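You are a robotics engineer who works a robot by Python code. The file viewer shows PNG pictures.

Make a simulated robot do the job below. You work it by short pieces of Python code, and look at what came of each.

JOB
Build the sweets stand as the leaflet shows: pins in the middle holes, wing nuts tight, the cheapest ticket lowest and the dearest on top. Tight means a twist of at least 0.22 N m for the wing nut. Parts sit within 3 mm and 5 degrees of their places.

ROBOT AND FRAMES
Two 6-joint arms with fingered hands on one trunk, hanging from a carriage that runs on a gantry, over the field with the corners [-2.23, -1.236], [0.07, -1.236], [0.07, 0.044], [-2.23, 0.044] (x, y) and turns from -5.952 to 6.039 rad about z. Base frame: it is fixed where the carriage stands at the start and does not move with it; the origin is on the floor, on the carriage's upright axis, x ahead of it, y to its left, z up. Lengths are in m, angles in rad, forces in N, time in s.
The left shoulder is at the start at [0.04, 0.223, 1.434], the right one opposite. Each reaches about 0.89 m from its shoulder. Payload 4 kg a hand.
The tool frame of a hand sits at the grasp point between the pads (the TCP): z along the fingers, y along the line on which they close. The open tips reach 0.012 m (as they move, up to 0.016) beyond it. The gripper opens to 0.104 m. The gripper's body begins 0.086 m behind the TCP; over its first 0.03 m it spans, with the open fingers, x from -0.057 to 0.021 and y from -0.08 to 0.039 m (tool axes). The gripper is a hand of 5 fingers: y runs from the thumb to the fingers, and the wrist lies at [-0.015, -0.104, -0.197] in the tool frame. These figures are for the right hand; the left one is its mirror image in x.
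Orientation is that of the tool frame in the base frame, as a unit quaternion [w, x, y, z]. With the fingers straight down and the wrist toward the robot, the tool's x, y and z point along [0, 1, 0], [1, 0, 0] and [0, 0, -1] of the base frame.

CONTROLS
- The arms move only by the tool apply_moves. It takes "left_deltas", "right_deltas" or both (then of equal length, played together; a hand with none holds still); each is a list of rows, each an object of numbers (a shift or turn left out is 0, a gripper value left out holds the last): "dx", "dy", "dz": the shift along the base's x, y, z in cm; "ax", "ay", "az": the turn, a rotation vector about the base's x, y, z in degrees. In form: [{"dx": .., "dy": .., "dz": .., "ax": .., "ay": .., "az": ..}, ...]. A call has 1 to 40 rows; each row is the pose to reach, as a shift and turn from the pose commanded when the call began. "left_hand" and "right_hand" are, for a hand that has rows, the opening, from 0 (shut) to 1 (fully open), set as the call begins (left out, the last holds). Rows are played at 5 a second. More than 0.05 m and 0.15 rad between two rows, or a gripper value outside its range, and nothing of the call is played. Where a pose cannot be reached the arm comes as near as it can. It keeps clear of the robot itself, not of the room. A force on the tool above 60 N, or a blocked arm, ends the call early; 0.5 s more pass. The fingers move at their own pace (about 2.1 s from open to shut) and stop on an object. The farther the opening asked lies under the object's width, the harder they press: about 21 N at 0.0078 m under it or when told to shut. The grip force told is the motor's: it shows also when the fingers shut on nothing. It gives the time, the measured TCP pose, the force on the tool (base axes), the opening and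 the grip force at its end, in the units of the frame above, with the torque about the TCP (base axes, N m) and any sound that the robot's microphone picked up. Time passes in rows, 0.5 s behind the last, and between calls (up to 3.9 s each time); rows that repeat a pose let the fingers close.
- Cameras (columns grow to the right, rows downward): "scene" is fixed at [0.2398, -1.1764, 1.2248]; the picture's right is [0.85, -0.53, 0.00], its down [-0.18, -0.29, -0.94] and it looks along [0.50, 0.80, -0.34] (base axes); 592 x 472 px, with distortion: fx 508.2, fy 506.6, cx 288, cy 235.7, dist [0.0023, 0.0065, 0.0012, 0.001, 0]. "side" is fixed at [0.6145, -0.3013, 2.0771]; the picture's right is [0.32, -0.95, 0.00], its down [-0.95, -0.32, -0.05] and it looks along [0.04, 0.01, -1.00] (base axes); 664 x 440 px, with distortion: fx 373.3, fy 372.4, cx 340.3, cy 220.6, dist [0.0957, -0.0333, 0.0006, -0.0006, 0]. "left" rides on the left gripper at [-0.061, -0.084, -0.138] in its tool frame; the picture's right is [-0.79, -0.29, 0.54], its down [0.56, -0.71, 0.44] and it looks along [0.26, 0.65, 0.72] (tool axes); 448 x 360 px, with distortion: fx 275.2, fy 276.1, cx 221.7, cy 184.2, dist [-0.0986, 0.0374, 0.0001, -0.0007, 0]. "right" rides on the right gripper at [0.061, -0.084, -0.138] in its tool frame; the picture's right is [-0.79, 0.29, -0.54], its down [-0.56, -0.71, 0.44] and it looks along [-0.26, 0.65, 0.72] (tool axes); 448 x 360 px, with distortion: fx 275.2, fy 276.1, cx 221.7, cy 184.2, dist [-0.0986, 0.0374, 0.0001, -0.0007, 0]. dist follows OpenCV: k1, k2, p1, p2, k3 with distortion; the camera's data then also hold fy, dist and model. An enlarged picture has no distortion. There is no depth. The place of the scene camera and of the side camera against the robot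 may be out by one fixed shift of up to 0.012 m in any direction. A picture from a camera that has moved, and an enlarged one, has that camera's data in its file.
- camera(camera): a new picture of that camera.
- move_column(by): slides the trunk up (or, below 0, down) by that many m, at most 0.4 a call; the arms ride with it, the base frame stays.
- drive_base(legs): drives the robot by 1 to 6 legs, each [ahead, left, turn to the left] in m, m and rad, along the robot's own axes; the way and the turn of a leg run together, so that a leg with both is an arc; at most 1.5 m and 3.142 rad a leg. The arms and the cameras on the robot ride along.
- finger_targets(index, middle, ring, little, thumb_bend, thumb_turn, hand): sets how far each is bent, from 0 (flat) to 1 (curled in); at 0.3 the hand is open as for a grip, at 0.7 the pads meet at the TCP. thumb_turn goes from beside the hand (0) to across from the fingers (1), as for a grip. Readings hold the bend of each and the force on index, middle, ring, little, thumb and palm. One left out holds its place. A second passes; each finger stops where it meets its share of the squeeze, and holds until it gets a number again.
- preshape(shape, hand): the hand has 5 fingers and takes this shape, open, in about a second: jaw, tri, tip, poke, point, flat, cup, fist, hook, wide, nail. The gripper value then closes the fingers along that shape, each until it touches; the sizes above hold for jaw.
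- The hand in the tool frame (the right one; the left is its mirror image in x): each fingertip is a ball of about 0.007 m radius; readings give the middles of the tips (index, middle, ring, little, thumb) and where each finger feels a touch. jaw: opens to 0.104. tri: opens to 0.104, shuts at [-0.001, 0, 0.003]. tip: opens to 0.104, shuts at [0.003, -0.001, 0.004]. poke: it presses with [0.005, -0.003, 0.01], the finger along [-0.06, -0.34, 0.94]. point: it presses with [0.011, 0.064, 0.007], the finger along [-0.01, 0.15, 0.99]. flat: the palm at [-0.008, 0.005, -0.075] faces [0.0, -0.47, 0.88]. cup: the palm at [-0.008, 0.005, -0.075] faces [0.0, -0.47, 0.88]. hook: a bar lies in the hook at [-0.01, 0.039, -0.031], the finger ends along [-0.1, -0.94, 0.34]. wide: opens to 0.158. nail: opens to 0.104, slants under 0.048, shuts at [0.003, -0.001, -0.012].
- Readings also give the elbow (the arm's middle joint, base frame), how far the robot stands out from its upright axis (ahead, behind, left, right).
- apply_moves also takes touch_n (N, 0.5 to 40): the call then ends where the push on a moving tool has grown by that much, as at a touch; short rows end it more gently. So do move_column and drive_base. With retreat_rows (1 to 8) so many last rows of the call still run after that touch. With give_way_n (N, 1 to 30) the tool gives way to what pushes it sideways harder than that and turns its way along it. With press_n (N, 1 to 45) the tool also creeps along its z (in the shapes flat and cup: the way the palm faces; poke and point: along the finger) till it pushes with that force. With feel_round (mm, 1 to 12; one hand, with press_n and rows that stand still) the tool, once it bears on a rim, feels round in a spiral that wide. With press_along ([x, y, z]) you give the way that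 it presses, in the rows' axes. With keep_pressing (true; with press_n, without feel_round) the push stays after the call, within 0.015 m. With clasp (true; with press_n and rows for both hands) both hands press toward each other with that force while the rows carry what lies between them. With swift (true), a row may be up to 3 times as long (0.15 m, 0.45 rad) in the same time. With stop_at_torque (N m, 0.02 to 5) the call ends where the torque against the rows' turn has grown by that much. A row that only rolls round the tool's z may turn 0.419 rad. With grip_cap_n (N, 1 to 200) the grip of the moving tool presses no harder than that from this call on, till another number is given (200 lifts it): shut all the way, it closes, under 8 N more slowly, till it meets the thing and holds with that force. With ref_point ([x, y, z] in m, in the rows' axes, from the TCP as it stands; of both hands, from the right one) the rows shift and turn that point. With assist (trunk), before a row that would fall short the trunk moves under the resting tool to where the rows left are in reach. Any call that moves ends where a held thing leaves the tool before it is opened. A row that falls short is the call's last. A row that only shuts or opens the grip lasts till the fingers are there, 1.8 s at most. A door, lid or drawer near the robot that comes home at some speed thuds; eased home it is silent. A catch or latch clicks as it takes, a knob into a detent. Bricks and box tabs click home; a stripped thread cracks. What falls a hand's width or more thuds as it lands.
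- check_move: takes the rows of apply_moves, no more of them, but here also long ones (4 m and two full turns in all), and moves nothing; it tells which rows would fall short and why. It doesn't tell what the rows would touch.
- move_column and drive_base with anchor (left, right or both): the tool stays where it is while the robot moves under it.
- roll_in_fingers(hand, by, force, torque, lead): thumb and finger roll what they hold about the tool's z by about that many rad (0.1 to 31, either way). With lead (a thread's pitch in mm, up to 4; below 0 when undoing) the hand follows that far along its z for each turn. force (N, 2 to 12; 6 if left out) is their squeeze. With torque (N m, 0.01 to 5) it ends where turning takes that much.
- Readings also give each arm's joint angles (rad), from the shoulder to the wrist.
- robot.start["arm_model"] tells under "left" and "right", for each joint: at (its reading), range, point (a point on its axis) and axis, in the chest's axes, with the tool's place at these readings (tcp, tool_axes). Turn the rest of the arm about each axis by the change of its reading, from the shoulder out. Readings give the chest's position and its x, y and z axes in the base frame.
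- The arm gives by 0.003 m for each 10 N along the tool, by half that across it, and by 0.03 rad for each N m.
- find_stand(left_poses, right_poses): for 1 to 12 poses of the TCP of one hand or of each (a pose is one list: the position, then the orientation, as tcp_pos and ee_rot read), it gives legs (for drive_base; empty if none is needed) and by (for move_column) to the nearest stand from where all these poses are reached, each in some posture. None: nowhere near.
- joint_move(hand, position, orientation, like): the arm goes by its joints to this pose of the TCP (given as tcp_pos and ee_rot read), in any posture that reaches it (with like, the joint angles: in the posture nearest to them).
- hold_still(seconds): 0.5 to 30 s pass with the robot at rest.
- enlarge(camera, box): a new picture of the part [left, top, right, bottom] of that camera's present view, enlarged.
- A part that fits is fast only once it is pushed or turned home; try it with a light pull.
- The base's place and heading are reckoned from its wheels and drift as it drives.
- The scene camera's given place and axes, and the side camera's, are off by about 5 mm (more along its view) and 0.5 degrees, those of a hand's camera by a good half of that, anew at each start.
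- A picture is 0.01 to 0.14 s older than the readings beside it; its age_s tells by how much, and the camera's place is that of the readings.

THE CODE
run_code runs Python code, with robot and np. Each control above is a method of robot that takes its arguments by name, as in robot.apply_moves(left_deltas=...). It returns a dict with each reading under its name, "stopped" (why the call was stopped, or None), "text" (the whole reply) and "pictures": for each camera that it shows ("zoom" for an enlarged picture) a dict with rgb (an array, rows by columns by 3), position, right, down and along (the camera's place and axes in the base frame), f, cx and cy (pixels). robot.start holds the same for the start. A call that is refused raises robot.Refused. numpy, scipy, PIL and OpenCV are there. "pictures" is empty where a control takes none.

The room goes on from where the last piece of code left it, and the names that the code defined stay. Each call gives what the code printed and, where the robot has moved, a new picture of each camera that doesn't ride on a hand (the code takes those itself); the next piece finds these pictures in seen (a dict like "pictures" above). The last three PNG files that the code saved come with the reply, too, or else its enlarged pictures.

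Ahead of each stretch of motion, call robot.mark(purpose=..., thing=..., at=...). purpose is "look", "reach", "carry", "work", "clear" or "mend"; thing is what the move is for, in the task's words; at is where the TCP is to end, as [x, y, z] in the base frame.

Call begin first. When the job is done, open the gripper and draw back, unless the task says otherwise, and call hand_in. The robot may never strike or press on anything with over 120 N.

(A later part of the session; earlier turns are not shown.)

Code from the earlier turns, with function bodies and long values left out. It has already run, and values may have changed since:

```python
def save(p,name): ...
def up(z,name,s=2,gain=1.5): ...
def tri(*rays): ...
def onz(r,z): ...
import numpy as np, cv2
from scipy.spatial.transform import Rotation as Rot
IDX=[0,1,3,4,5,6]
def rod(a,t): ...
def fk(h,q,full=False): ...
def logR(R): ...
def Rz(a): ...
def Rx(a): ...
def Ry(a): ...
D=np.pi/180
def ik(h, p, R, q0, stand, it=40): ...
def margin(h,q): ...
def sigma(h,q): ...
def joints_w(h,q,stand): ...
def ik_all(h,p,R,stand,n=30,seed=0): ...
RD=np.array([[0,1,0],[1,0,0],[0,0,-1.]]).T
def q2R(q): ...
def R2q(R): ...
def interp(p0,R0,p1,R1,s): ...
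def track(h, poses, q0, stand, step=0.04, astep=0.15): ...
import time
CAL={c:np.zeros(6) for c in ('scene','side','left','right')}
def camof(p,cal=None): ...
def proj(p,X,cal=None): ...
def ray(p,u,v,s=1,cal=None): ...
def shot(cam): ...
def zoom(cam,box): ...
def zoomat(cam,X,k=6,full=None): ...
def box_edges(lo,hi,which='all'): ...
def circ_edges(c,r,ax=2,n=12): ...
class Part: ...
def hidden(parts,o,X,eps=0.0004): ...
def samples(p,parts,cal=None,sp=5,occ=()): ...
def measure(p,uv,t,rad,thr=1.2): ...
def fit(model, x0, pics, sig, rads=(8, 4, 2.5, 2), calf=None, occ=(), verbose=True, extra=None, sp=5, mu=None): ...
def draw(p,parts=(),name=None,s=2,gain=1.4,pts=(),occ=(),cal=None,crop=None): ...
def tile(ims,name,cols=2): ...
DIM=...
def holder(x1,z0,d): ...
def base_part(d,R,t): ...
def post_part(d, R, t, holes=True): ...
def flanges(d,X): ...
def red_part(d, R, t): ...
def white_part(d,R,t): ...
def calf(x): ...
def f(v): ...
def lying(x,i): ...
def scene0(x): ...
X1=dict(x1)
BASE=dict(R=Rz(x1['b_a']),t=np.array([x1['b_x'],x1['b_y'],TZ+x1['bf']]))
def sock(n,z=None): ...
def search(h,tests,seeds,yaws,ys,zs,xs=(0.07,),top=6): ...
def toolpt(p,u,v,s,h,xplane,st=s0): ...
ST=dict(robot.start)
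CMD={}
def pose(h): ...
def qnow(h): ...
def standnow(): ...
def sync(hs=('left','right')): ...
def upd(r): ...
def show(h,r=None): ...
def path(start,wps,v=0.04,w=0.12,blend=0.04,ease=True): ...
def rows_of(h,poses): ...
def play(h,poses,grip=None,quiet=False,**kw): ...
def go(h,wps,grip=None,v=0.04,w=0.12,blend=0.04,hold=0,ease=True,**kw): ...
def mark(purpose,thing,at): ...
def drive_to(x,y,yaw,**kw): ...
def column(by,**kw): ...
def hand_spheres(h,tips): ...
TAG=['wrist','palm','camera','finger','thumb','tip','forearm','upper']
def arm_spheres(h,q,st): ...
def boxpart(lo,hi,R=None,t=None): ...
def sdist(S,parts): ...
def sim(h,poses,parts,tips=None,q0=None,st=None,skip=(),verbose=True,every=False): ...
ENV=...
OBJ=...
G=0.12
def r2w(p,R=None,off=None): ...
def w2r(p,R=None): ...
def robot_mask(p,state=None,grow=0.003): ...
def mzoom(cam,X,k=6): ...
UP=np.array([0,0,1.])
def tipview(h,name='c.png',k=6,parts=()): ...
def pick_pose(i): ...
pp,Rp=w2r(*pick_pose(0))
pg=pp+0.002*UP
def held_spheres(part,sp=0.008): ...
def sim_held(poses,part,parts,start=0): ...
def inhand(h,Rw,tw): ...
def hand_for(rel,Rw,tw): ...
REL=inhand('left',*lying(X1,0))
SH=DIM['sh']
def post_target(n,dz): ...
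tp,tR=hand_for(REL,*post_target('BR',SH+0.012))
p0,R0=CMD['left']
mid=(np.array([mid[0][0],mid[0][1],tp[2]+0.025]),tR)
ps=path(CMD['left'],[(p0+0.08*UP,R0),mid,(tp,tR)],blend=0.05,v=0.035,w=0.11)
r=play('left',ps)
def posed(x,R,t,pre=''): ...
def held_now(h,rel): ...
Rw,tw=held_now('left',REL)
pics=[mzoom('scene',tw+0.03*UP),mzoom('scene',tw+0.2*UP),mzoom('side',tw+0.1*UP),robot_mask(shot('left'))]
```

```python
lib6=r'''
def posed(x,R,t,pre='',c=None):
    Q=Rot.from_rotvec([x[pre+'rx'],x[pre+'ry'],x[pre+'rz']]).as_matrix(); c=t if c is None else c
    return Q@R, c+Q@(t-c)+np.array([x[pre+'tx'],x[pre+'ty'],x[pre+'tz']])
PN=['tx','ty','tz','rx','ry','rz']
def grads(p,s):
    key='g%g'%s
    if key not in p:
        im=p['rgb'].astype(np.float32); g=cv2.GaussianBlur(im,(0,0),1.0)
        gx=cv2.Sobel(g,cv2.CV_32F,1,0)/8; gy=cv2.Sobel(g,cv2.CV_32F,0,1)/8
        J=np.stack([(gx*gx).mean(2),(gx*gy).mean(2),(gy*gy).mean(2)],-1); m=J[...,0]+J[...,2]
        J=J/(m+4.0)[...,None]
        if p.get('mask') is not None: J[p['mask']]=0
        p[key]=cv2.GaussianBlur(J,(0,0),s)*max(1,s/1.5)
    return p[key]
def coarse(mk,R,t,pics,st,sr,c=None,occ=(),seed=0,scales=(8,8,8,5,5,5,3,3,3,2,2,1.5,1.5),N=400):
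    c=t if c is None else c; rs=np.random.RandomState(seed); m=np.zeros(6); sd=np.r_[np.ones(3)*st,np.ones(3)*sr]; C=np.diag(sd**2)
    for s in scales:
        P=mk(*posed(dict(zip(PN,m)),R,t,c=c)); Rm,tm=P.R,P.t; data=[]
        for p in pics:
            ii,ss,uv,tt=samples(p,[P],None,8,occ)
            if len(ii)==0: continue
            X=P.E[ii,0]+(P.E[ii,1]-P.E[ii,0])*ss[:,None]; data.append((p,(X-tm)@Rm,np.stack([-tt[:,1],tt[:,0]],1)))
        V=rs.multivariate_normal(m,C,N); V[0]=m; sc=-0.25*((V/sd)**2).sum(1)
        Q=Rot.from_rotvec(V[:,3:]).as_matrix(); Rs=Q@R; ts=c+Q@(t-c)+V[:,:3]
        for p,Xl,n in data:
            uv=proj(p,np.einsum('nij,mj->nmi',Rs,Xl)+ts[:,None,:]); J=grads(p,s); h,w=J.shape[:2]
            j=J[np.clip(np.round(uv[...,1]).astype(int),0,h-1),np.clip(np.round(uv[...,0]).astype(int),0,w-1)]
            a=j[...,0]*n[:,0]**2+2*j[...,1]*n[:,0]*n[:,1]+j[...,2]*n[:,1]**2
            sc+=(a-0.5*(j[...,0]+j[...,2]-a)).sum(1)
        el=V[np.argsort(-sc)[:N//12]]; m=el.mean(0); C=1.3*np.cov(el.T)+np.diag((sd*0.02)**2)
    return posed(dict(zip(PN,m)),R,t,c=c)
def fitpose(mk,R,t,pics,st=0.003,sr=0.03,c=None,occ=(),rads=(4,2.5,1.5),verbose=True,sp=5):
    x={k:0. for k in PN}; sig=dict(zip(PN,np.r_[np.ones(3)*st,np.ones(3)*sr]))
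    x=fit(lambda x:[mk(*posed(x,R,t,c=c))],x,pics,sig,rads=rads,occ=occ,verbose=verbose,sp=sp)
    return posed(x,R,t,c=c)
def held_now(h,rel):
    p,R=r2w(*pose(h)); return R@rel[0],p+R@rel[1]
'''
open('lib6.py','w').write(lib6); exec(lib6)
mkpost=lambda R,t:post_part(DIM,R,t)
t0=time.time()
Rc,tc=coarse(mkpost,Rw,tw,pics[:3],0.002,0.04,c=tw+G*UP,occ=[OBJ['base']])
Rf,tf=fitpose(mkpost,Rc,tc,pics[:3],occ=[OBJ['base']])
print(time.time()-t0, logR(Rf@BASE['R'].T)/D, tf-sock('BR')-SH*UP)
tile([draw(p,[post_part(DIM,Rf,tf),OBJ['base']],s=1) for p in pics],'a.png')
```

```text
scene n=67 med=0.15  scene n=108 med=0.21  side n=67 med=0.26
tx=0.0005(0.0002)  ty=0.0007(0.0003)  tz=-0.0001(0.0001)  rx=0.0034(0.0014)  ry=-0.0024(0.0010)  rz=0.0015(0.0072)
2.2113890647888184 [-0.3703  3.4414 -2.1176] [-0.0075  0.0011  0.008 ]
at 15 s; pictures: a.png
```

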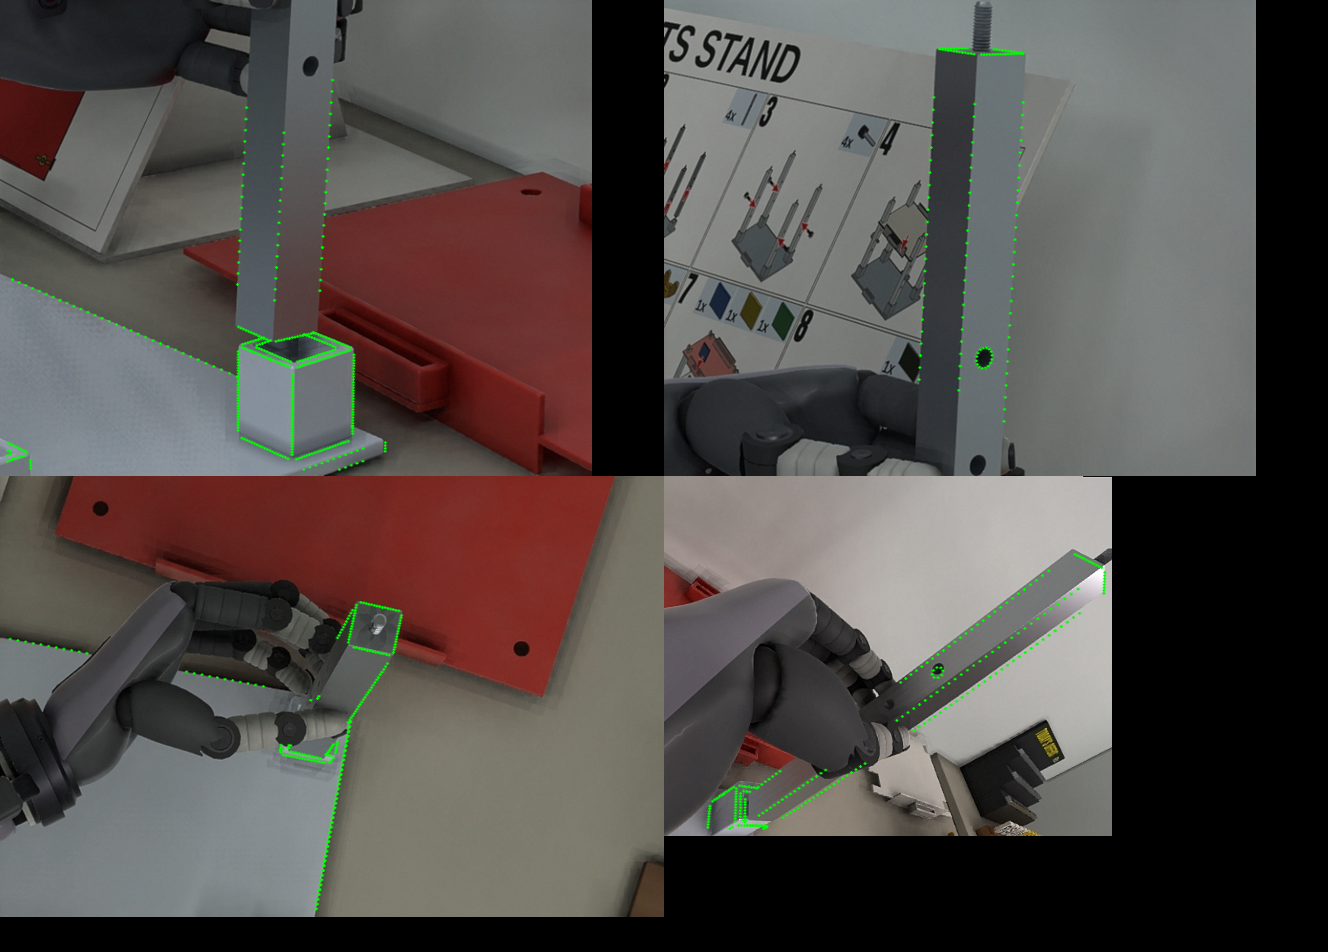

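```python
lib7=r'''
def robot_spheres(cam,s):
    c=s['chest position']; a=np.array(s['chest axes'])[0]; st=(c[0],c[1],np.arctan2(a[1],a[0]),c[2]); out=[]
    for h in ('left','right'):
        S=hand_spheres(h,s[h+'_fingertips'])
        if cam==h: S=S[(S[:,4]!=2)&(S[:,4]!=0)]
        S2=[(S[i]+S[i+1])/2 for i in range(len(S)-1) if np.linalg.norm(S[i,:3]-S[i+1,:3])<0.03]
        S=np.vstack([S,S2]); S[:,:3]=S[:,:3]@q2R(s[h+'_ee_rot']).T+np.array(s[h+'_tcp_pos'])
        if cam!=h: S=np.vstack([S,arm_spheres(h,np.array(s[h+'_joint angles'])[IDX],st)])
        out.append(S)
    S=np.vstack(out); S[:,:3]=np.array([r2w(x) for x in S[:,:3]]); return S
def robot_mask(p,state=None,grow=0.002):
    S=robot_spheres(p['cam'],ST if state is None else state); S[:,3]+=grow; p['sph']=S; return p
_samples0=_samples0 if '_samples0' in globals() else samples
def samples(p,parts,cal=None,sp=5,occ=()):
    ii,ss,uv,t=_samples0(p,parts,cal,sp,occ)
    if p.get('sph') is None or len(ii)==0: return ii,ss,uv,t
    E=np.concatenate([P.E for P in parts]); X=E[ii,0]+(E[ii,1]-E[ii,0])*ss[:,None]; o,_=camof(p,cal); S=p['sph']
    d=X-o; L=np.linalg.norm(d,axis=1); d/=L[:,None]; c=S[:,:3]-o
    tt=np.clip(d@c.T,0,L[:,None]); dist2=(c*c).sum(1)[None]-2*tt*(d@c.T)+tt*tt
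    ok=~(dist2<S[:,3][None]**2).any(1)
    return ii[ok],ss[ok],uv[ok],t[ok]
def hzoom(cam,X,k=3): return robot_mask(zoomat(cam,X,k))
'''
open('lib7.py','w').write(lib7); exec(lib7)
REL=inhand('left',Rf,tf)
tp,tR=hand_for(REL,*post_target('BR',SH+0.003))
r=go('left',[(tp,tR)],v=0.01,w=0.03)
def look_post(n,rel,hand=True,name='a.png',crs=False):
    Rw,tw=held_now('left',rel) if False else (r2w(*CMD['left'])[1]@rel[0],r2w(CMD['left'][0])+r2w(*CMD['left'])[1]@rel[1])
    others=[v for k,v in OBJ.items() if k!='base']
    pics=[mzoom('scene',tw+0.03*UP),mzoom('scene',tw+0.2*UP),mzoom('side',tw+0.1*UP)]
    if crs: Rw,tw=coarse(mkpost,Rw,tw,pics,0.002,0.025,c=tw+G*UP,occ=list(OBJ.values()))
    Rf,tf=fitpose(mkpost,Rw,tw,pics,occ=list(OBJ.values()),rads=(5,3,1.5),sp=3)
    print('fixed: tilt',(BASE['R'].T@logR(Rf@BASE['R'].T)/D).round(2),'foot mm',(BASE['R'].T@(tf-sock(n)-SH*UP)*1000).round(2))
    if hand:
        pics+=[hzoom('left',tw,3),hzoom('left',tw+0.21*UP,2)]
    return Rf,tf,pics
Rf,tf,pics=look_post('BR',REL)
tile([draw(p,[post_part(DIM,Rf,tf),OBJ['base']],s=1) for p in pics[:4]],'a.png')
draw(pics[3],name='b.png',s=2)
```

```text
t=16.2 left p [ 0.8018 -0.3544  0.9667] err mm [-0.3  0.2 -1.1] deg [0.09 0.03 0.  ] F [0.2, -0.5, -1.8] T [0.0, 0.0, 0.0] w 0.009 g 21.5 ff [12.9, 4.9, 3.1, 0.3, 21.2, 0.0] q [ 0.57  0.05  1.04  1.61 -0.58 -0.01] chest z 1.2946 stopped None
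    {'left_touch': [[-0.0078, 0.0089, 0.0047], [0.0099, 0.0075, 0.0039], [0.0278, 0.0083, 0.0], [0.0452, 0.0067, -0.0055], [0.0005, -0.0106, 0.0038]], "left joints allow a turn about the tool's z of": [0.0, 0.0]}
scene n=116 med=0.19  scene n=166 med=0.20  side n=139 med=0.31
tx=-0.0012(0.0002)  ty=-0.0007(0.0002)  tz=-0.0001(0.0001)  rx=-0.0006(0.0011)  ry=-0.0013(0.0009)  rz=0.0007(0.0058)
fixed: tilt [-0.05 -0.07  0.04] foot mm [-1.29 -0.49  2.9 ]
at 16 s; pictures: scene, side, a.png, b.png
```

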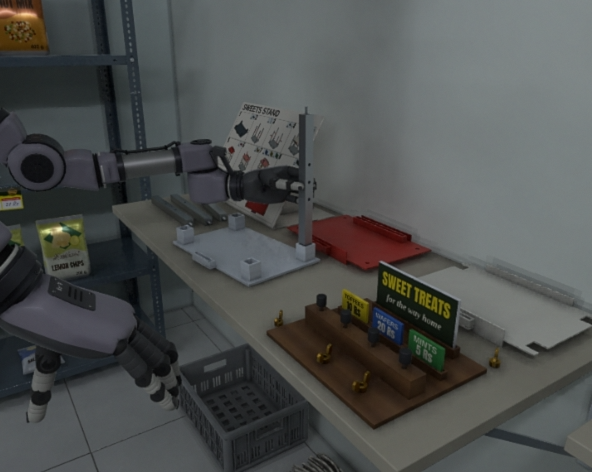

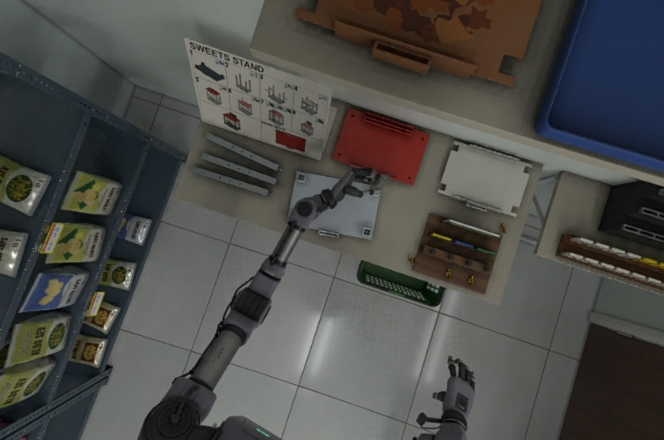

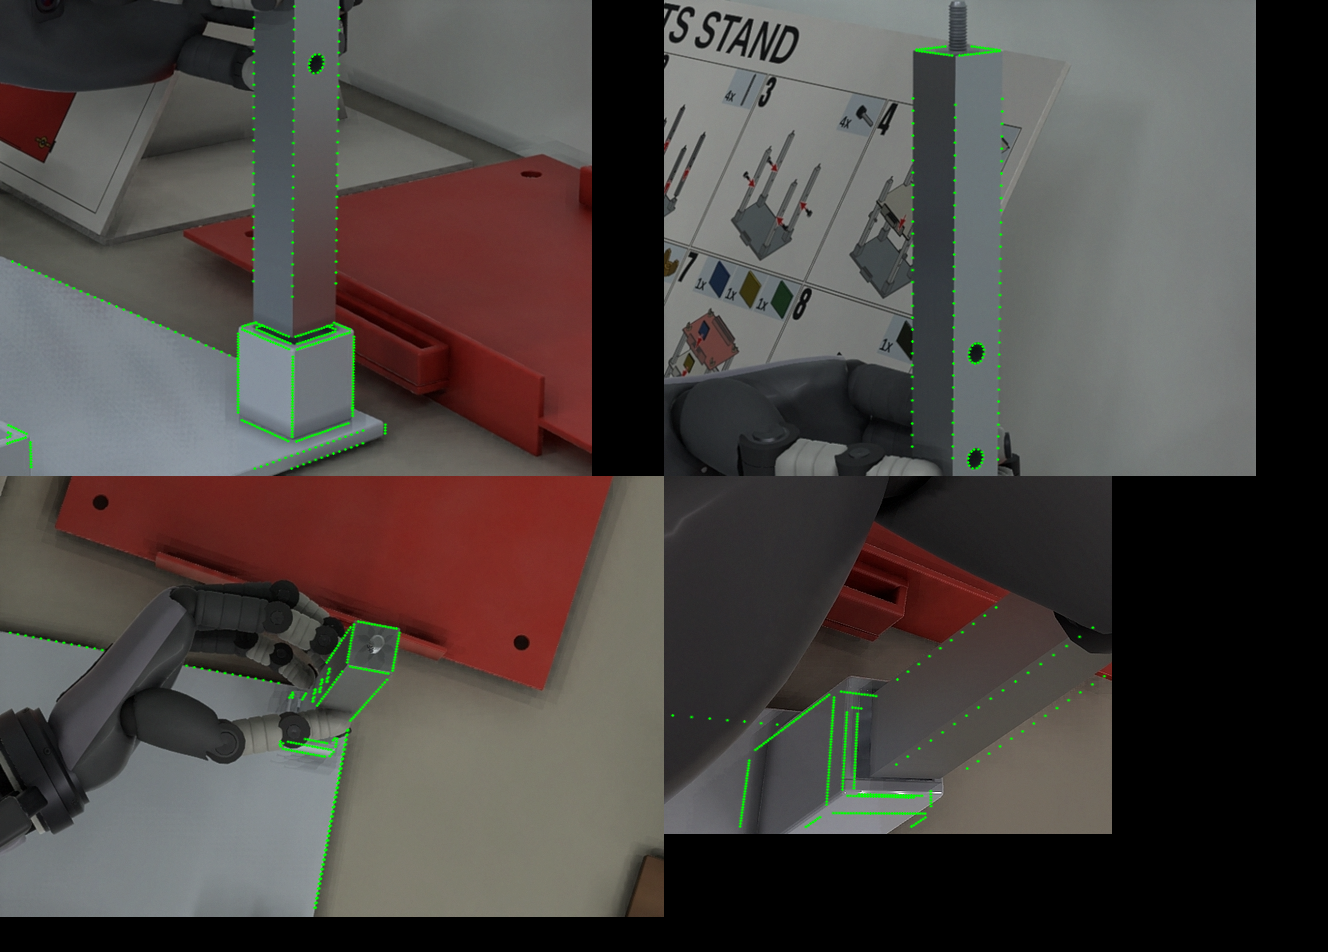

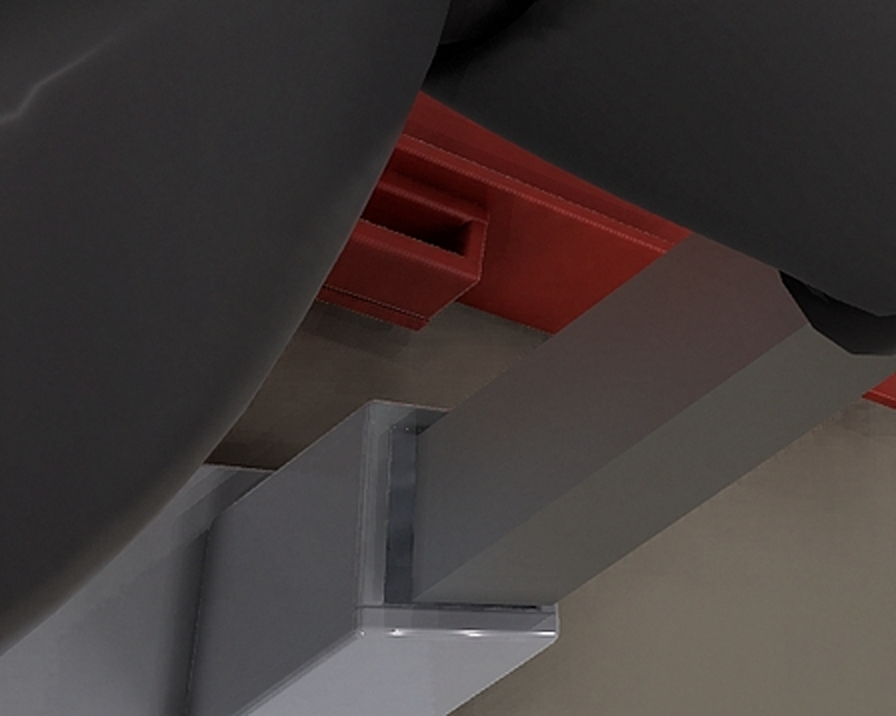

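```python
lib8=r'''
def coarse_cam(parts,pics,st=0.002,sr=0.006,occ=(),seed=0,scales=(8,8,8,5,5,5,3,3,3,2,2,1.5,1.5),N=300):
    cam=pics[0]['cam']; rs=np.random.RandomState(seed); c0=CAL[cam].copy(); m=np.zeros(6); sd=np.r_[np.ones(3)*st,np.ones(3)*sr]; C=np.diag(sd**2)
    E=np.concatenate([P.E for P in parts])
    for s in scales:
        data=[]
        for p in pics:
            ii,ss,uv,tt=samples(p,parts,{**CAL,cam:c0+m},8,occ)
            if len(ii): data.append((p,E[ii,0]+(E[ii,1]-E[ii,0])*ss[:,None],np.stack([-tt[:,1],tt[:,0]],1)))
        V=rs.multivariate_normal(m,C,N); V[0]=m; sc=-0.25*((V/sd)**2).sum(1)
        for p,X,n in data:
            uv=np.array([proj(p,X,{**CAL,cam:c0+v}) for v in V]); J=grads(p,s); h,w=J.shape[:2]
            j=J[np.clip(np.round(uv[...,1]).astype(int),0,h-1),np.clip(np.round(uv[...,0]).astype(int),0,w-1)]
            a=j[...,0]*n[:,0]**2+2*j[...,1]*n[:,0]*n[:,1]+j[...,2]*n[:,1]**2
            sc+=(a-0.5*(j[...,0]+j[...,2]-a)).sum(1)
        el=V[np.argsort(-sc)[:N//12]]; m=el.mean(0); C=1.3*np.cov(el.T)+np.diag((sd*0.02)**2)
    return c0+m
def fitjoint(mk,R,t,fixed,pics,cam,c=None,occ=(),rads=(4,2.5,1.5),st=0.003,sr=0.03,cam0=None,sp=4,verbose=True):
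    x={k:0. for k in PN}; sig=dict(zip(PN,np.r_[np.ones(3)*st,np.ones(3)*sr]))
    hp=[p for p in pics if p['cam']==cam]
    c1=coarse_cam([mk(R,t)]+list(fixed),hp,occ=occ) if cam0 is None else cam0
    for i in range(6): x[cam+str(i)]=c1[i]; sig[cam+str(i)]=0.002 if i<3 else 0.006
    x=fit(lambda x:[mk(*posed(x,R,t,c=c))]+list(fixed),x,pics,sig,rads=rads,calf=calf,occ=occ,sp=sp,verbose=verbose)
    return posed(x,R,t,c=c)+(calf(x),)
'''
open('lib8.py','w').write(lib8); exec(lib8)
Rj,tj,cj=fitjoint(mkpost,Rf,tf,[OBJ['base']],pics,'left',occ=[OBJ['red']])
print('joint: tilt',(BASE['R'].T@logR(Rj@BASE['R'].T)/D).round(2),'foot mm',(BASE['R'].T@(tj-sock('BR')-SH*UP)*1000).round(2))
tile([draw(p,[post_part(DIM,Rj,tj),OBJ['base']],s=2,cal=cj,gain=2) for p in pics[3:]],'a.png')
print(ST['text'])
```

```text
scene n=286 med=0.29  scene n=144 med=0.23  side n=240 med=0.31  left n=236 med=0.25  left n=132 med=0.12
tx=-0.0001(0.0001)  ty=-0.0002(0.0001)  tz=0.0001(0.0001)  rx=-0.0010(0.0007)  ry=0.0002(0.0006)  rz=-0.0003(0.0046)  left0=0.0015(0.0006)  left1=0.0015(0.0006)  left2=0.0027(0.0002)  left3=-0.0136(0.0032)  left4=0.0041(0.0028)  left5=0.0006(0.0011)
joint: tilt [-0.1  -0.05  0.03] foot mm [-1.42 -0.71  2.95]
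t: 16.2
left_tcp_pos: [0.8018, -0.3544, 0.9667]
left_ee_rot: [0.554, 0.472, 0.526, -0.44]
left_force: [0.2, -0.5, -1.8]
left_wrist_torque: [0.0, 0.0, 0.0]
left_width: 0.009
left_grip_force: 21.5
left_shape: jaw
left_bend: [0.64, 0.65, 0.66, 0.7, 0.64, 1.0]
left_finger forces: [12.9, 4.9, 3.1, 0.3, 21.2, 0.0]
left_fingertips: [[-0.0074, 0.0124, 0.0051], [0.0101, 0.0135, 0.0041], [0.0266, 0.0122, 0.0002], [0.0453, 0.008, -0.0118], [0.0002, -0.0157, 0.0032]]
left_touch: [[-0.0078, 0.0089, 0.0047], [0.0099, 0.0075, 0.0039], [0.0278, 0.0083, 0.0], [0.0452, 0.0067, -0.0055], [0.0005, -0.0106, 0.0038]]
left_joint angles: [0.574, 0.052, 0.0, 1.045, 1.606, -0.576, -0.012]
left_elbow: [0.3586, -0.1219, 1.0207]
right_tcp_pos: [0.3159, -0.7264, 0.9072]
right_ee_rot: [-0.001, 0.777, 0.63, -0.001]
right_force: [0.1, 0.2, 0.6]
right_wrist_torque: [-0.01, -0.02, 0.0]
right_width: 0.104
right_grip_force: 0.0
right_shape: jaw
right_bend: [0.3, 0.3, 0.3, 0.3, 0.3, 0.98]
right_finger forces: [0.0, 0.1, 0.1, 0.0, 0.0, 0.0]
right_fingertips: [[0.0113, 0.058, 0.0031], [-0.0094, 0.0594, 0.0035], [-0.0311, 0.0589, -0.0001], [-0.0548, 0.0551, -0.0186], [0.0005, -0.0586, 0.0028]]
right_joint angles: [-0.674, 0.969, 0.0, 2.424, 0.244, -1.011, 0.822]
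right_elbow: [-0.1003, -0.787, 1.1253]
left joints allow a turn about the tool's z of: [0.0, 0.0]
trunk travel left (down, up): [-0.467, 0.333]
robot x, y, heading: [0.0597, -0.3028, -0.207]
stands out: [0.774, 0.137, 0.301, 0.589]
chest position: [0.0619, -0.3066, 1.2946]
chest axes: [[0.9784, -0.2069, -0.0002], [0.2069, 0.9784, -0.0001], [0.0002, 0.0, 1.0]]
at 16 s; pictures: a.png
```

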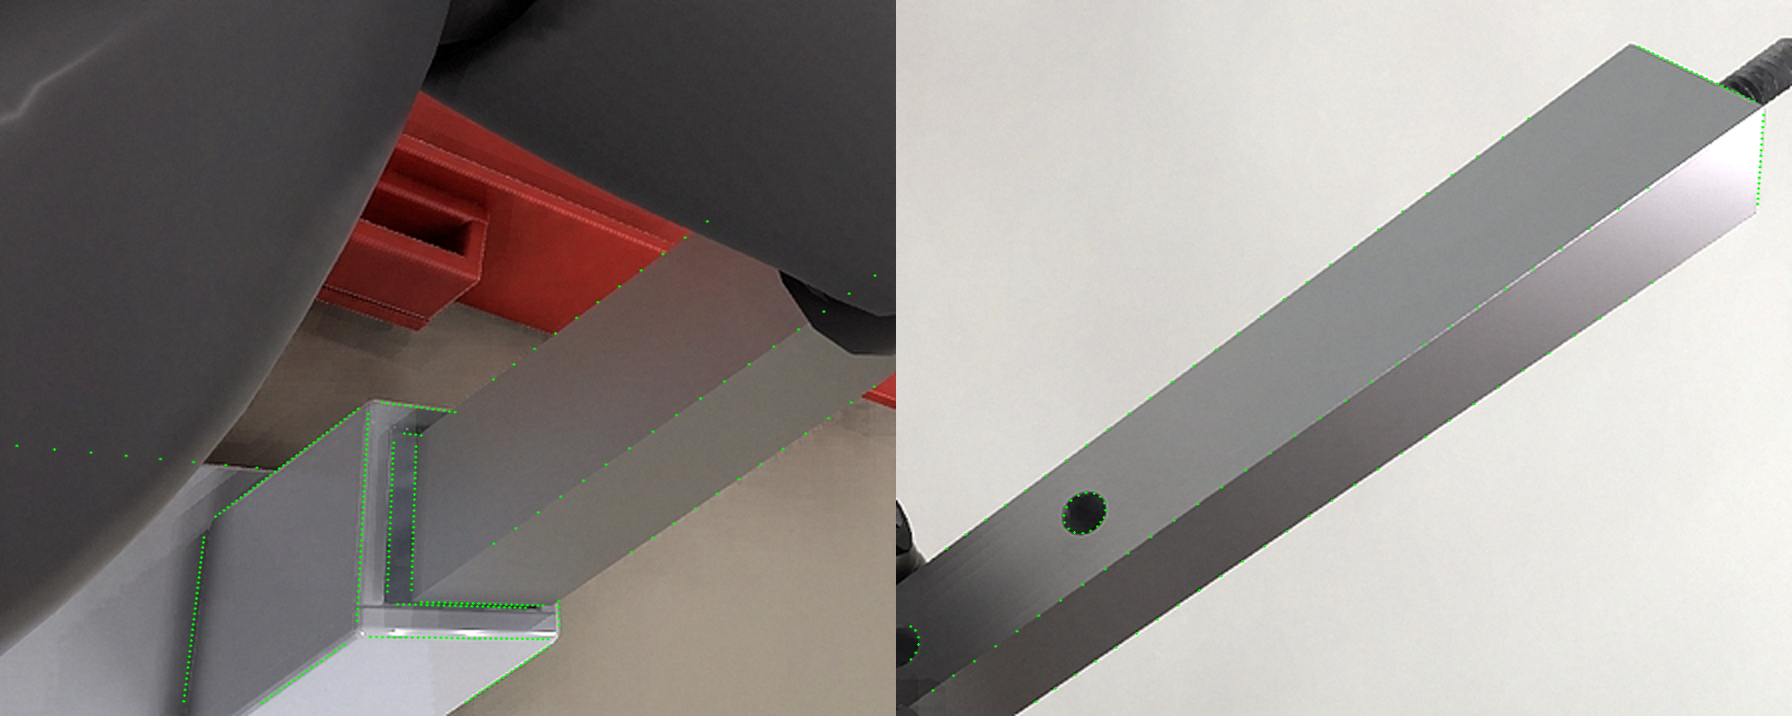

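```python
REL=inhand('left',Rj,(tj+tf)/2)
a=hand_for(REL,*post_target('BR',SH+0.002)); b=hand_for(REL,*post_target('BR',SH-0.008))
ps=[a]+path(a,[b],v=0.003,ease=False)
mark('work','post',hand_for(REL,*post_target('BR',0))[0])
r=play('left',ps,touch_n=3)
Rf,tf,pics=look_post('BR',REL,hand=False)
tile([draw(p,[post_part(DIM,Rf,tf),OBJ['base']],s=1) for p in pics[:2]],'a.png')
```

```text
t=17.5 left p [ 0.804  -0.3523  0.9558] err mm [ 0.5  1.7 -1.1] deg [-0.17  0.01 -0.03] F [-0.6, 1.0, -1.8] T [-0.02, 0.01, -0.01] w 0.009 g 20.3 ff [13.2, 4.8, 2.7, 0.0, 21.1, 0.1] q [ 0.6   0.06  0.97  1.7  -0.59 -0.11] chest z 1.2946 stopped None
    {'left_touch': [[-0.0069, 0.0092, 0.0051], [0.0103, 0.0077, 0.0037], [0.0272, 0.0067, 0.0001], None, [-0.0003, -0.0105, 0.0028]], "left joints allow a turn about the tool's z of": [0.0, 0.0]}
scene n=88 med=0.22  scene n=164 med=0.21  side n=130 med=0.40
tx=0.0002(0.0002)  ty=0.0003(0.0003)  tz=0.0004(0.0001)  rx=-0.0092(0.0015)  ry=0.0048(0.0011)  rz=0.0021(0.0060)
fixed: tilt [-0.48  0.34  0.12] foot mm [ 0.26  0.24 -7.61]
at 18 s; pictures: scene, side, a.png
```

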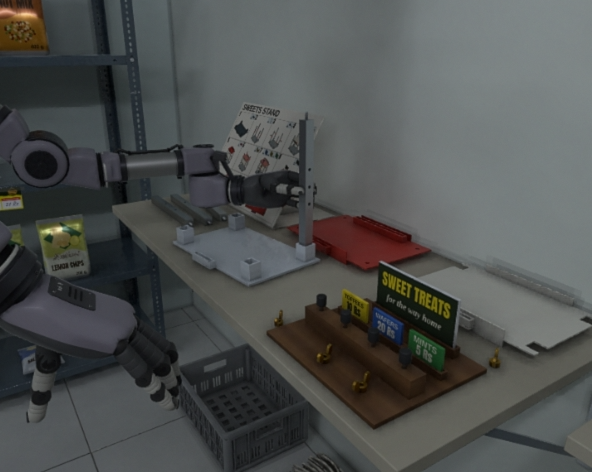

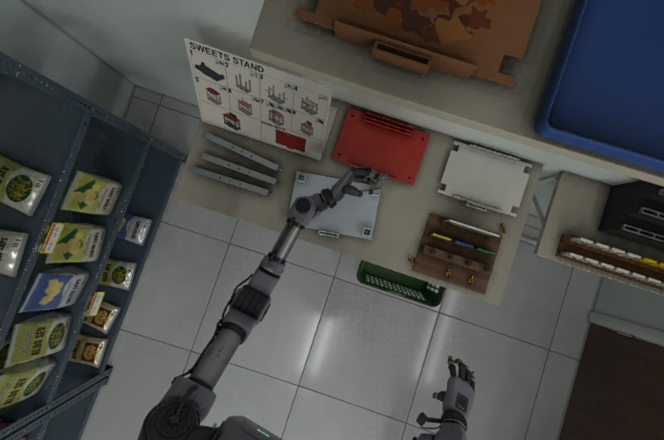

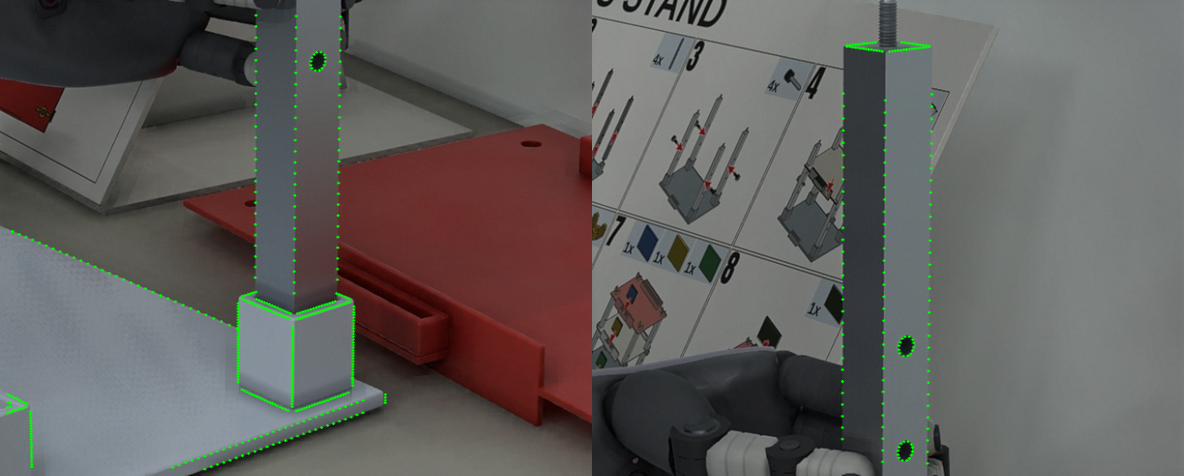

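```python
p0,R0=CMD['left']
lean=(tf+Rf[:,2]*G-sock('BR')); lean[2]=0; print(lean)
b=(p0-0.7*lean-0.010*UP,R0); c=(p0-0.7*lean-0.031*UP,R0)
ps=path(CMD['left'],[b,c],v=0.004,blend=0.003,ease=False)
r=play('left',ps,touch_n=10)
Rf,tf,pics=look_post('BR',REL,hand=False)
tile([draw(p,[post_part(DIM,Rf,tf),OBJ['base']],s=1) for p in pics[:2]],'a.png')
```

```text
[0.0008 0.0014 0.    ]
t=19.7 left p [ 0.8044 -0.3544  0.9299] err mm [1.5 0.6 4. ] deg [-0.32 -0.29 -0.1 ] F [0.3, 1.6, 6.7] T [0.0, -0.02, -0.02] w 0.009 g 20.9 ff [12.9, 4.4, 3.0, 0.6, 20.8, 0.1] q [ 0.66  0.08  0.75  1.92 -0.64 -0.37] chest z 1.2947 stopped None
    {'left_touch': [[-0.0067, 0.0094, 0.0044], [0.0106, 0.0076, 0.0041], [0.027, 0.0068, 0.0001], [0.0451, 0.0059, -0.0061], [-0.0008, -0.0118, 0.0031]], "left joints allow a turn about the tool's z of": [0.0, 0.0]}
scene n=61 med=0.20  scene n=96 med=0.18  side n=83 med=0.48
tx=0.0010(0.0004)  ty=0.0014(0.0006)  tz=-0.0008(0.0003)  rx=0.0061(0.0025)  ry=0.0030(0.0020)  rz=-0.0022(0.0069)
fixed: tilt [ 0.37  0.12 -0.12] foot mm [  0.47   0.4  -39.79]
at 20 s; pictures: scene, side, a.png
```

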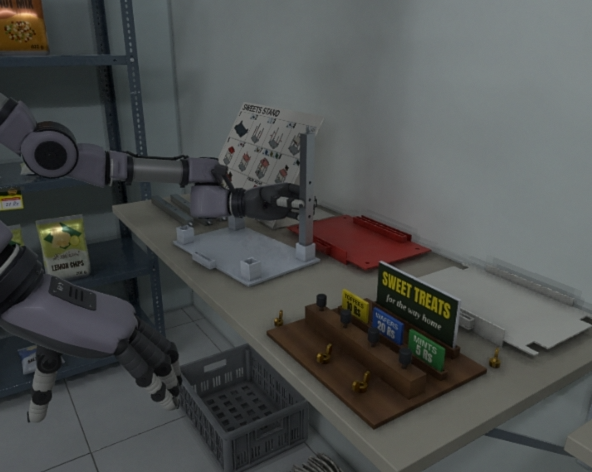

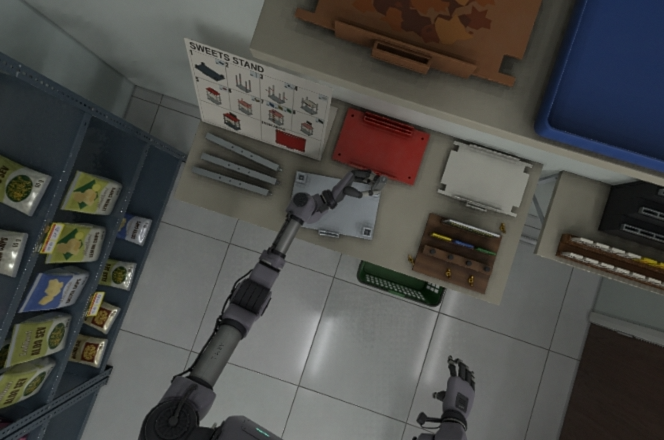

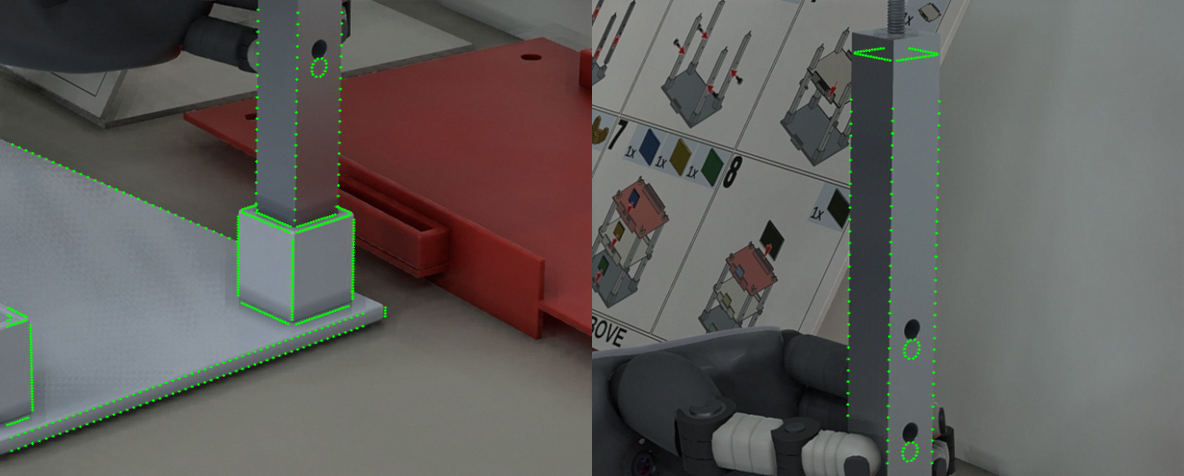

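```python
def look_seated(n,name='a.png',crs=False):
    Rw,tw=post_target(n,0)
    occ=[v for k,v in OBJ.items() if k!='P'+n]
    pics=[mzoom('scene',tw+0.06*UP),mzoom('scene',tw+0.21*UP),mzoom('side',tw+0.15*UP)]
    if crs: Rw,tw=coarse(mkpost,Rw,tw,pics,0.0007,0.012,occ=occ)
    Rf,tf=fitpose(mkpost,Rw,tw,pics,occ=occ,rads=(6,3,1.5),sp=3,st=0.001,verbose=False)
    print(n,'tilt',(BASE['R'].T@logR(Rf@BASE['R'].T)/D).round(2),'foot mm',(BASE['R'].T@(tf-sock(n))*1000).round(2),'top mm',(BASE['R'].T@(tf+Rf[:,2]*0.26-sock(n,DIM['bt']+0.26))*1000).round(2))
    if name: tile([draw(p,[post_part(DIM,Rf,tf),OBJ['base']],s=1) for p in pics[:3]],name,3)
    return Rf,tf
look_seated('BR');
```

```text
BR tilt [ 0.15  0.3  -0.1 ] foot mm [ 0.06 -0.07  0.59] top mm [ 1.44 -0.73  0.59]
at 20 s; pictures: a.png
```

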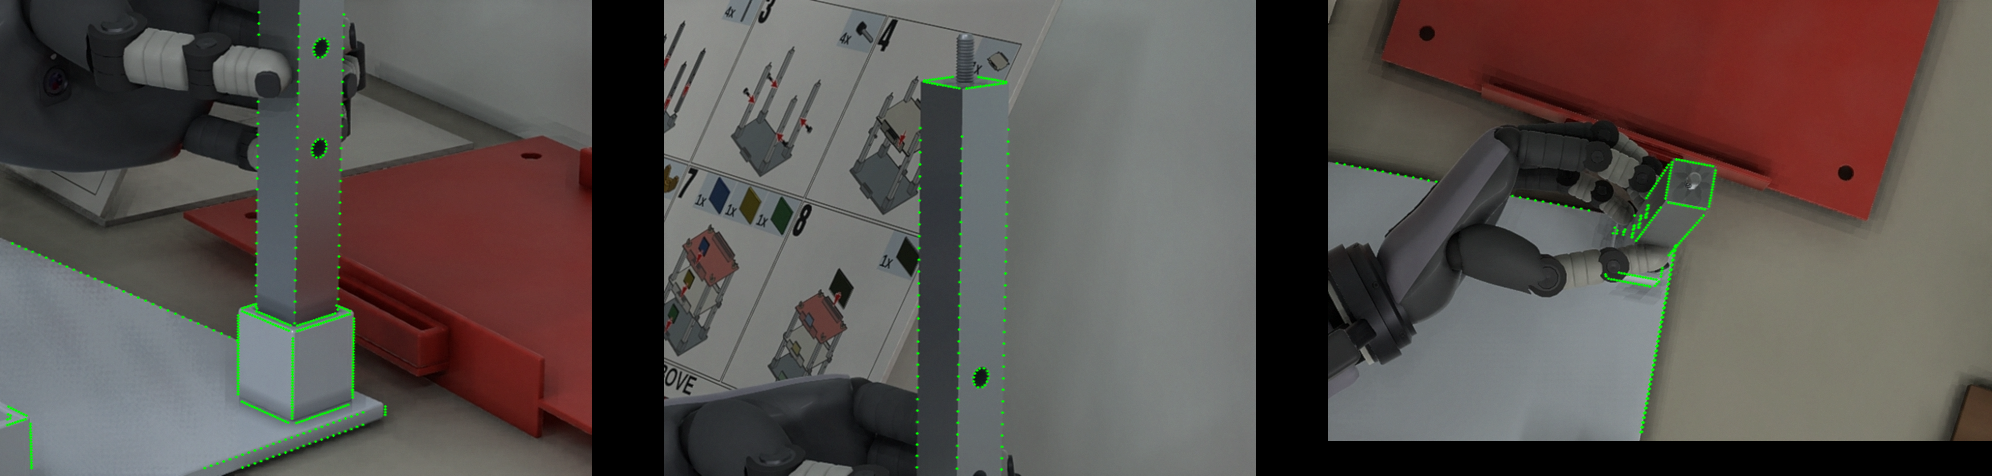

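```python
OBJ['PBR']=post_part(DIM,*post_target('BR',0))
tips33=[[-0.0076,0.0218,0.003],[0.0097,0.024,0.0025],[0.0283,0.0251,-0.0006],[0.0482,0.0249,-0.012],[-0.0004,-0.0228,0.0032]]
def pick_pose(i):
    R,t=lying(X1,i); p=t+R[:,2]*G; p[2]=0.8165
    return p,Rz(X1['p%d_a'%i])@RD
def to_next_post(i,relieve=0.004):
    p0,R0=CMD['left']; p1=p0+relieve*UP
    pp,Rp=w2r(*pick_pose(i))
    ps=[(p1,R0)]*2+path((p1,R0),[(p1-R0[:,2]*0.06+0.005*UP,R0),(pp+0.085*UP+[-0.01,-0.04,0],Rp),(pp+0.022*UP,Rp)],blend=0.04,v=0.04,w=0.125)
    sim('left',ps[4:],{**ENV,**OBJ},tips33); sim('left',ps[4:-3],{**ENV,**OBJ},tips33)
    print(robot.check_move(left_deltas=rows_of('left',ps))['text'])
    return ps,pp,Rp
ps,pp,Rp=to_next_post(3)
sim('left',[(pp,Rp)],{k:v for k,v in {**ENV,**OBJ}.items() if k not in('post3','table')},tips33)
```

```text
{'n': 16, 'err': np.float64(0.0001), 'margin': np.float64(0.6), 'sigma': np.float64(0.043), 'dq': np.float64(0.17), 'clear': (15, 0.0118, 'post3', 'tip'), 'q': array([ 0.73,  0.51,  0.73,  0.58, -0.91, -0.36])}
{'n': 13, 'err': np.float64(0.0001), 'margin': np.float64(0.6), 'sigma': np.float64(0.043), 'dq': np.float64(0.17), 'clear': (0, 0.049, 'base', 'wrist'), 'q': array([ 0.59,  0.51,  1.15,  0.55, -1.14, -0.1 ])}
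every row is in reach
left fingertips at the last pose, as now bent (base frame): [[0.805, 0.107, 0.833], [0.807, 0.124, 0.834], [0.808, 0.141, 0.838], [0.806, 0.16, 0.85], [0.776, 0.117, 0.835]]
{'n': 1, 'err': np.float64(0.0), 'margin': np.float64(0.55), 'sigma': np.float64(0.031), 'dq': 0, 'clear': (0, 0.0163, 'post2', 'thumb'), 'q': array([ 0.78,  0.49,  0.58,  0.6 , -0.83, -0.43])}
at 20 s; pictures: scene, side
```

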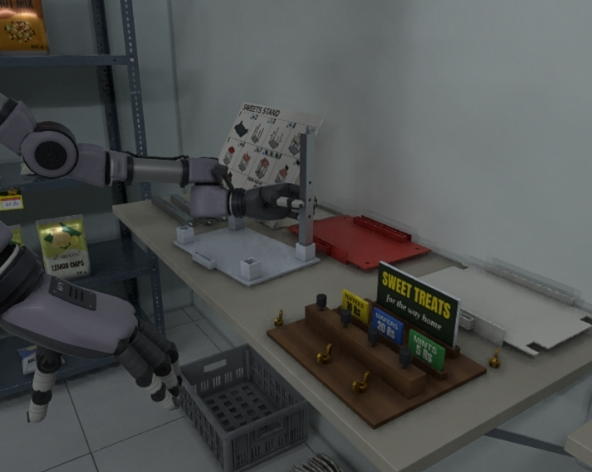

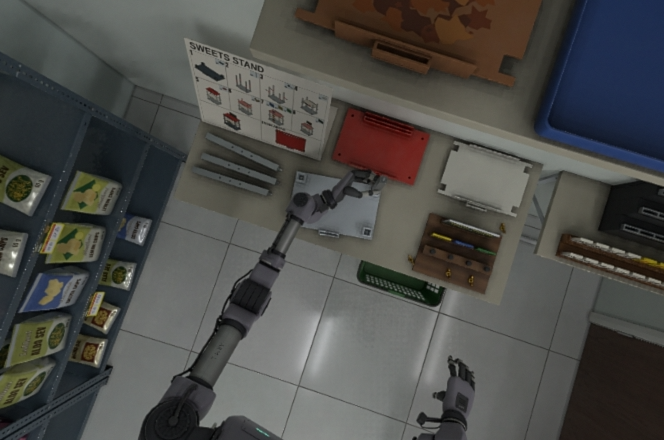

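```python
def release_post(relieve=0.004):
    p0,R0=CMD['left']; p1=p0+relieve*UP; p2=p1-R0[:,2]*0.03
    mark('clear','post',p2)
    return play('left',[(p1,R0)]*3+path((p1,R0),[(p2,R0)],v=0.02),grip=0.33)
def reach_post(i,dx=0):
    p1,R0=CMD['left']; pp,Rp=w2r(*pick_pose(i)); pp=pp+[dx,0,0]
    ps=path((p1,R0),[(p1-R0[:,2]*0.04+0.008*UP,R0),(pp+0.085*UP+[-0.01,-0.04,0],Rp),(pp+0.022*UP,Rp)],blend=0.04,v=0.04,w=0.125)
    o=sim('left',ps,{**ENV,**OBJ},tips33); assert o['clear'][1]>0.004 and o['err']<0.002
    mark('reach','post',pp); play('left',ps); return pp,Rp
release_post()
look_seated('BR',None)
pp,Rp=reach_post(3)
tipview('left');
```

```text
t=21.3 left p [ 0.798  -0.3266  0.9299] err mm [ 0.1 -1.2  0.1] deg [-0.06  0.02 -0.03] F [0.3, 0.4, 0.6] T [-0.02, -0.05, 0.01] w 0.0358 g 0.0 ff [0.1, 0.0, 0.0, 0.1, 0.0, 0.0] q [ 0.6   0.12  0.88  1.86 -0.64 -0.26] chest z 1.2946 stopped None
    {"left joints allow a turn about the tool's z of": [0.0, 0.0]}
BR tilt [-0.04  0.06  0.13] foot mm [-0.1  -0.06  0.58] top mm [0.15 0.14 0.58]
{'n': 17, 'err': np.float64(0.0001), 'margin': np.float64(0.55), 'sigma': np.float64(0.036), 'dq': np.float64(0.18), 'clear': (16, 0.0118, 'post3', 'tip'), 'q': array([ 0.73,  0.51,  0.73,  0.58, -0.91, -0.36])}
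t=25.1 left p [0.7902 0.117  0.8364] err mm [-2.6  1.4 -2.1] deg [-0.4   0.1  -0.09] F [-0.6, 0.8, 0.0] T [-0.02, -0.01, -0.01] w 0.0358 g 0.0 ff [0.1, 0.0, 0.0, 0.0, 0.1, 0.0] q [ 0.72  0.52  0.74  0.6  -0.92 -0.36] chest z 1.2946 stopped None
    {"left joints allow a turn about the tool's z of": [0.175, -1.222]}
at 25 s; pictures: scene, side, c.png
```

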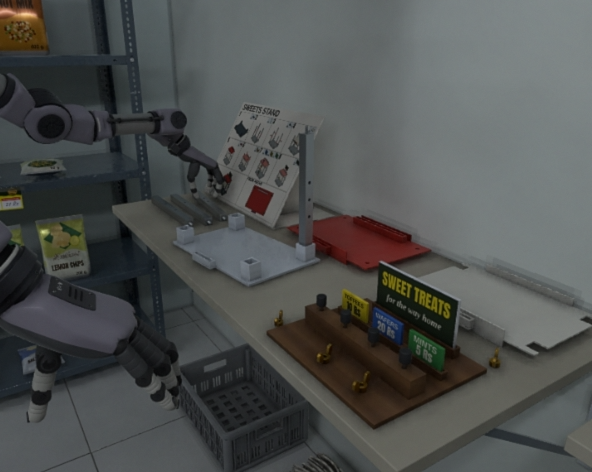

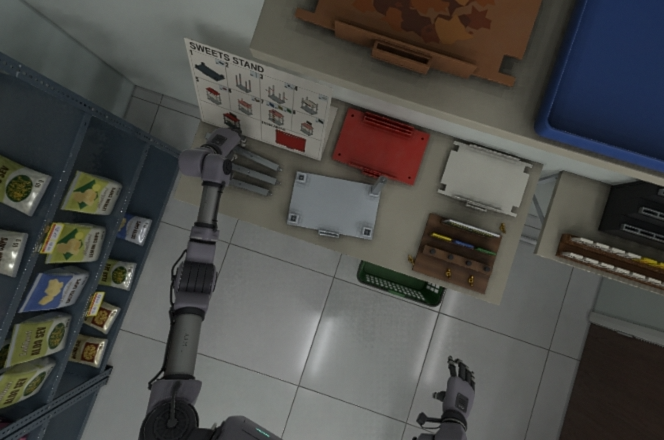

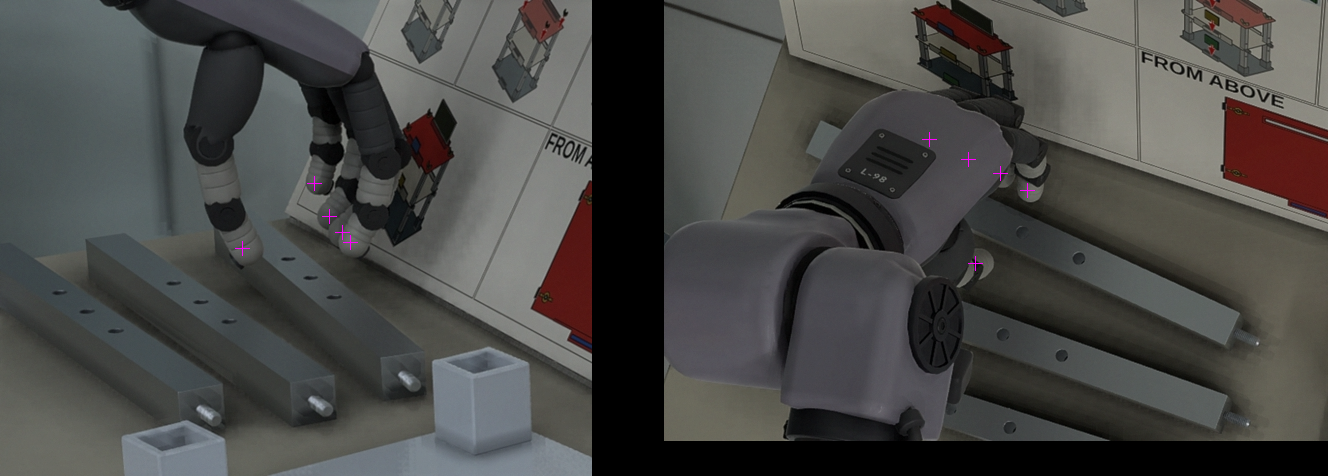

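```python
REL1=REL
def grasp_post(pp,Rp):
    e=pose('left')[0]-CMD['left'][0]; pg=pp-0.7*e
    go('left',[(pg,Rp)],v=0.015)
    return play('left',[(pg,Rp)]*5,grip=0.0)
def plan_post(n,dz=0.008,extra=None):
    tp,tR=hand_for(REL1,*post_target(n,SH+dz)); p0,R0=CMD['left']
    mid=interp(p0,R0,tp,tR,0.85); mid=(np.array([mid[0][0],mid[0][1],tp[2]+0.03]),tR)
    wps=[(p0+0.085*UP,R0)]+(extra or [])+[mid,(tp,tR)]
    ps=path(CMD['left'],wps,blend=0.05,v=0.035,w=0.11)
    o=sim('left',ps[1:],{**ENV,**OBJ}); c=sim_held(ps,post_part(DIM,*REL1,holes=False),{**ENV,**OBJ})
    return ps
grasp_post(pp,Rp)
del OBJ['post3']
ps=plan_post('FR')
```

```text
t=26.2 left p [0.7951 0.114  0.8176] err mm [ 0.4 -0.7 -0.4] deg [-0.32  0.02 -0.09] F [-0.1, 1.3, 0.7] T [-0.01, 0.0, 0.04] w 0.0358 g 0.1 ff [0.0, 0.1, 0.0, 0.1, 0.1, 0.0] q [ 0.8   0.49  0.56  0.61 -0.83 -0.44] chest z 1.2946 stopped None
    {"left joints allow a turn about the tool's z of": [0.0, -1.047]}
t=28.3 left p [0.7949 0.1142 0.8176] err mm [ 0.2 -0.5 -0.4] deg [-0.32  0.02 -0.09] F [0.2, 0.5, -0.7] T [-0.03, 0.01, -0.03] w 0.0121 g 21.0 ff [11.1, 5.1, 3.4, 0.0, 19.9, 0.0] q [ 0.79  0.49  0.56  0.61 -0.83 -0.44] chest z 1.2946 stopped None
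    {'left_mean force': [-0.03, 0.03, 0.33], 'left_touch': [[-0.0061, 0.0056, 0.0038], [0.0099, 0.0057, 0.0033], [0.0252, 0.0056, -0.0002], None, [0.0001, -0.0136, 0.0028]], 'right_mean force': [-0.13, -0.08, 0.07], "left joints allow a turn about the tool's z of": [0.0, -1.047]}
{'n': 20, 'err': np.float64(0.0001), 'margin': np.float64(0.29), 'sigma': np.float64(0.054), 'dq': np.float64(0.15), 'clear': (0, 0.0377, 'post2', 'tip'), 'q': array([ 0.13, -0.11,  1.7 ,  1.13, -0.6 ,  0.36])}
held clear 20 (0.008, 'base', 'held') [0.0158, 0.0415, 0.0658, 0.0704, 0.0624, 0.0544, 0.0476, 0.0423, 0.0387, 0.0363, 0.0352, 0.033, 0.0309, 0.046, 0.0536, 0.0585, 0.0639, 0.0518, 0.0239, 0.0127, 0.008]
at 28 s; pictures: scene, side
```

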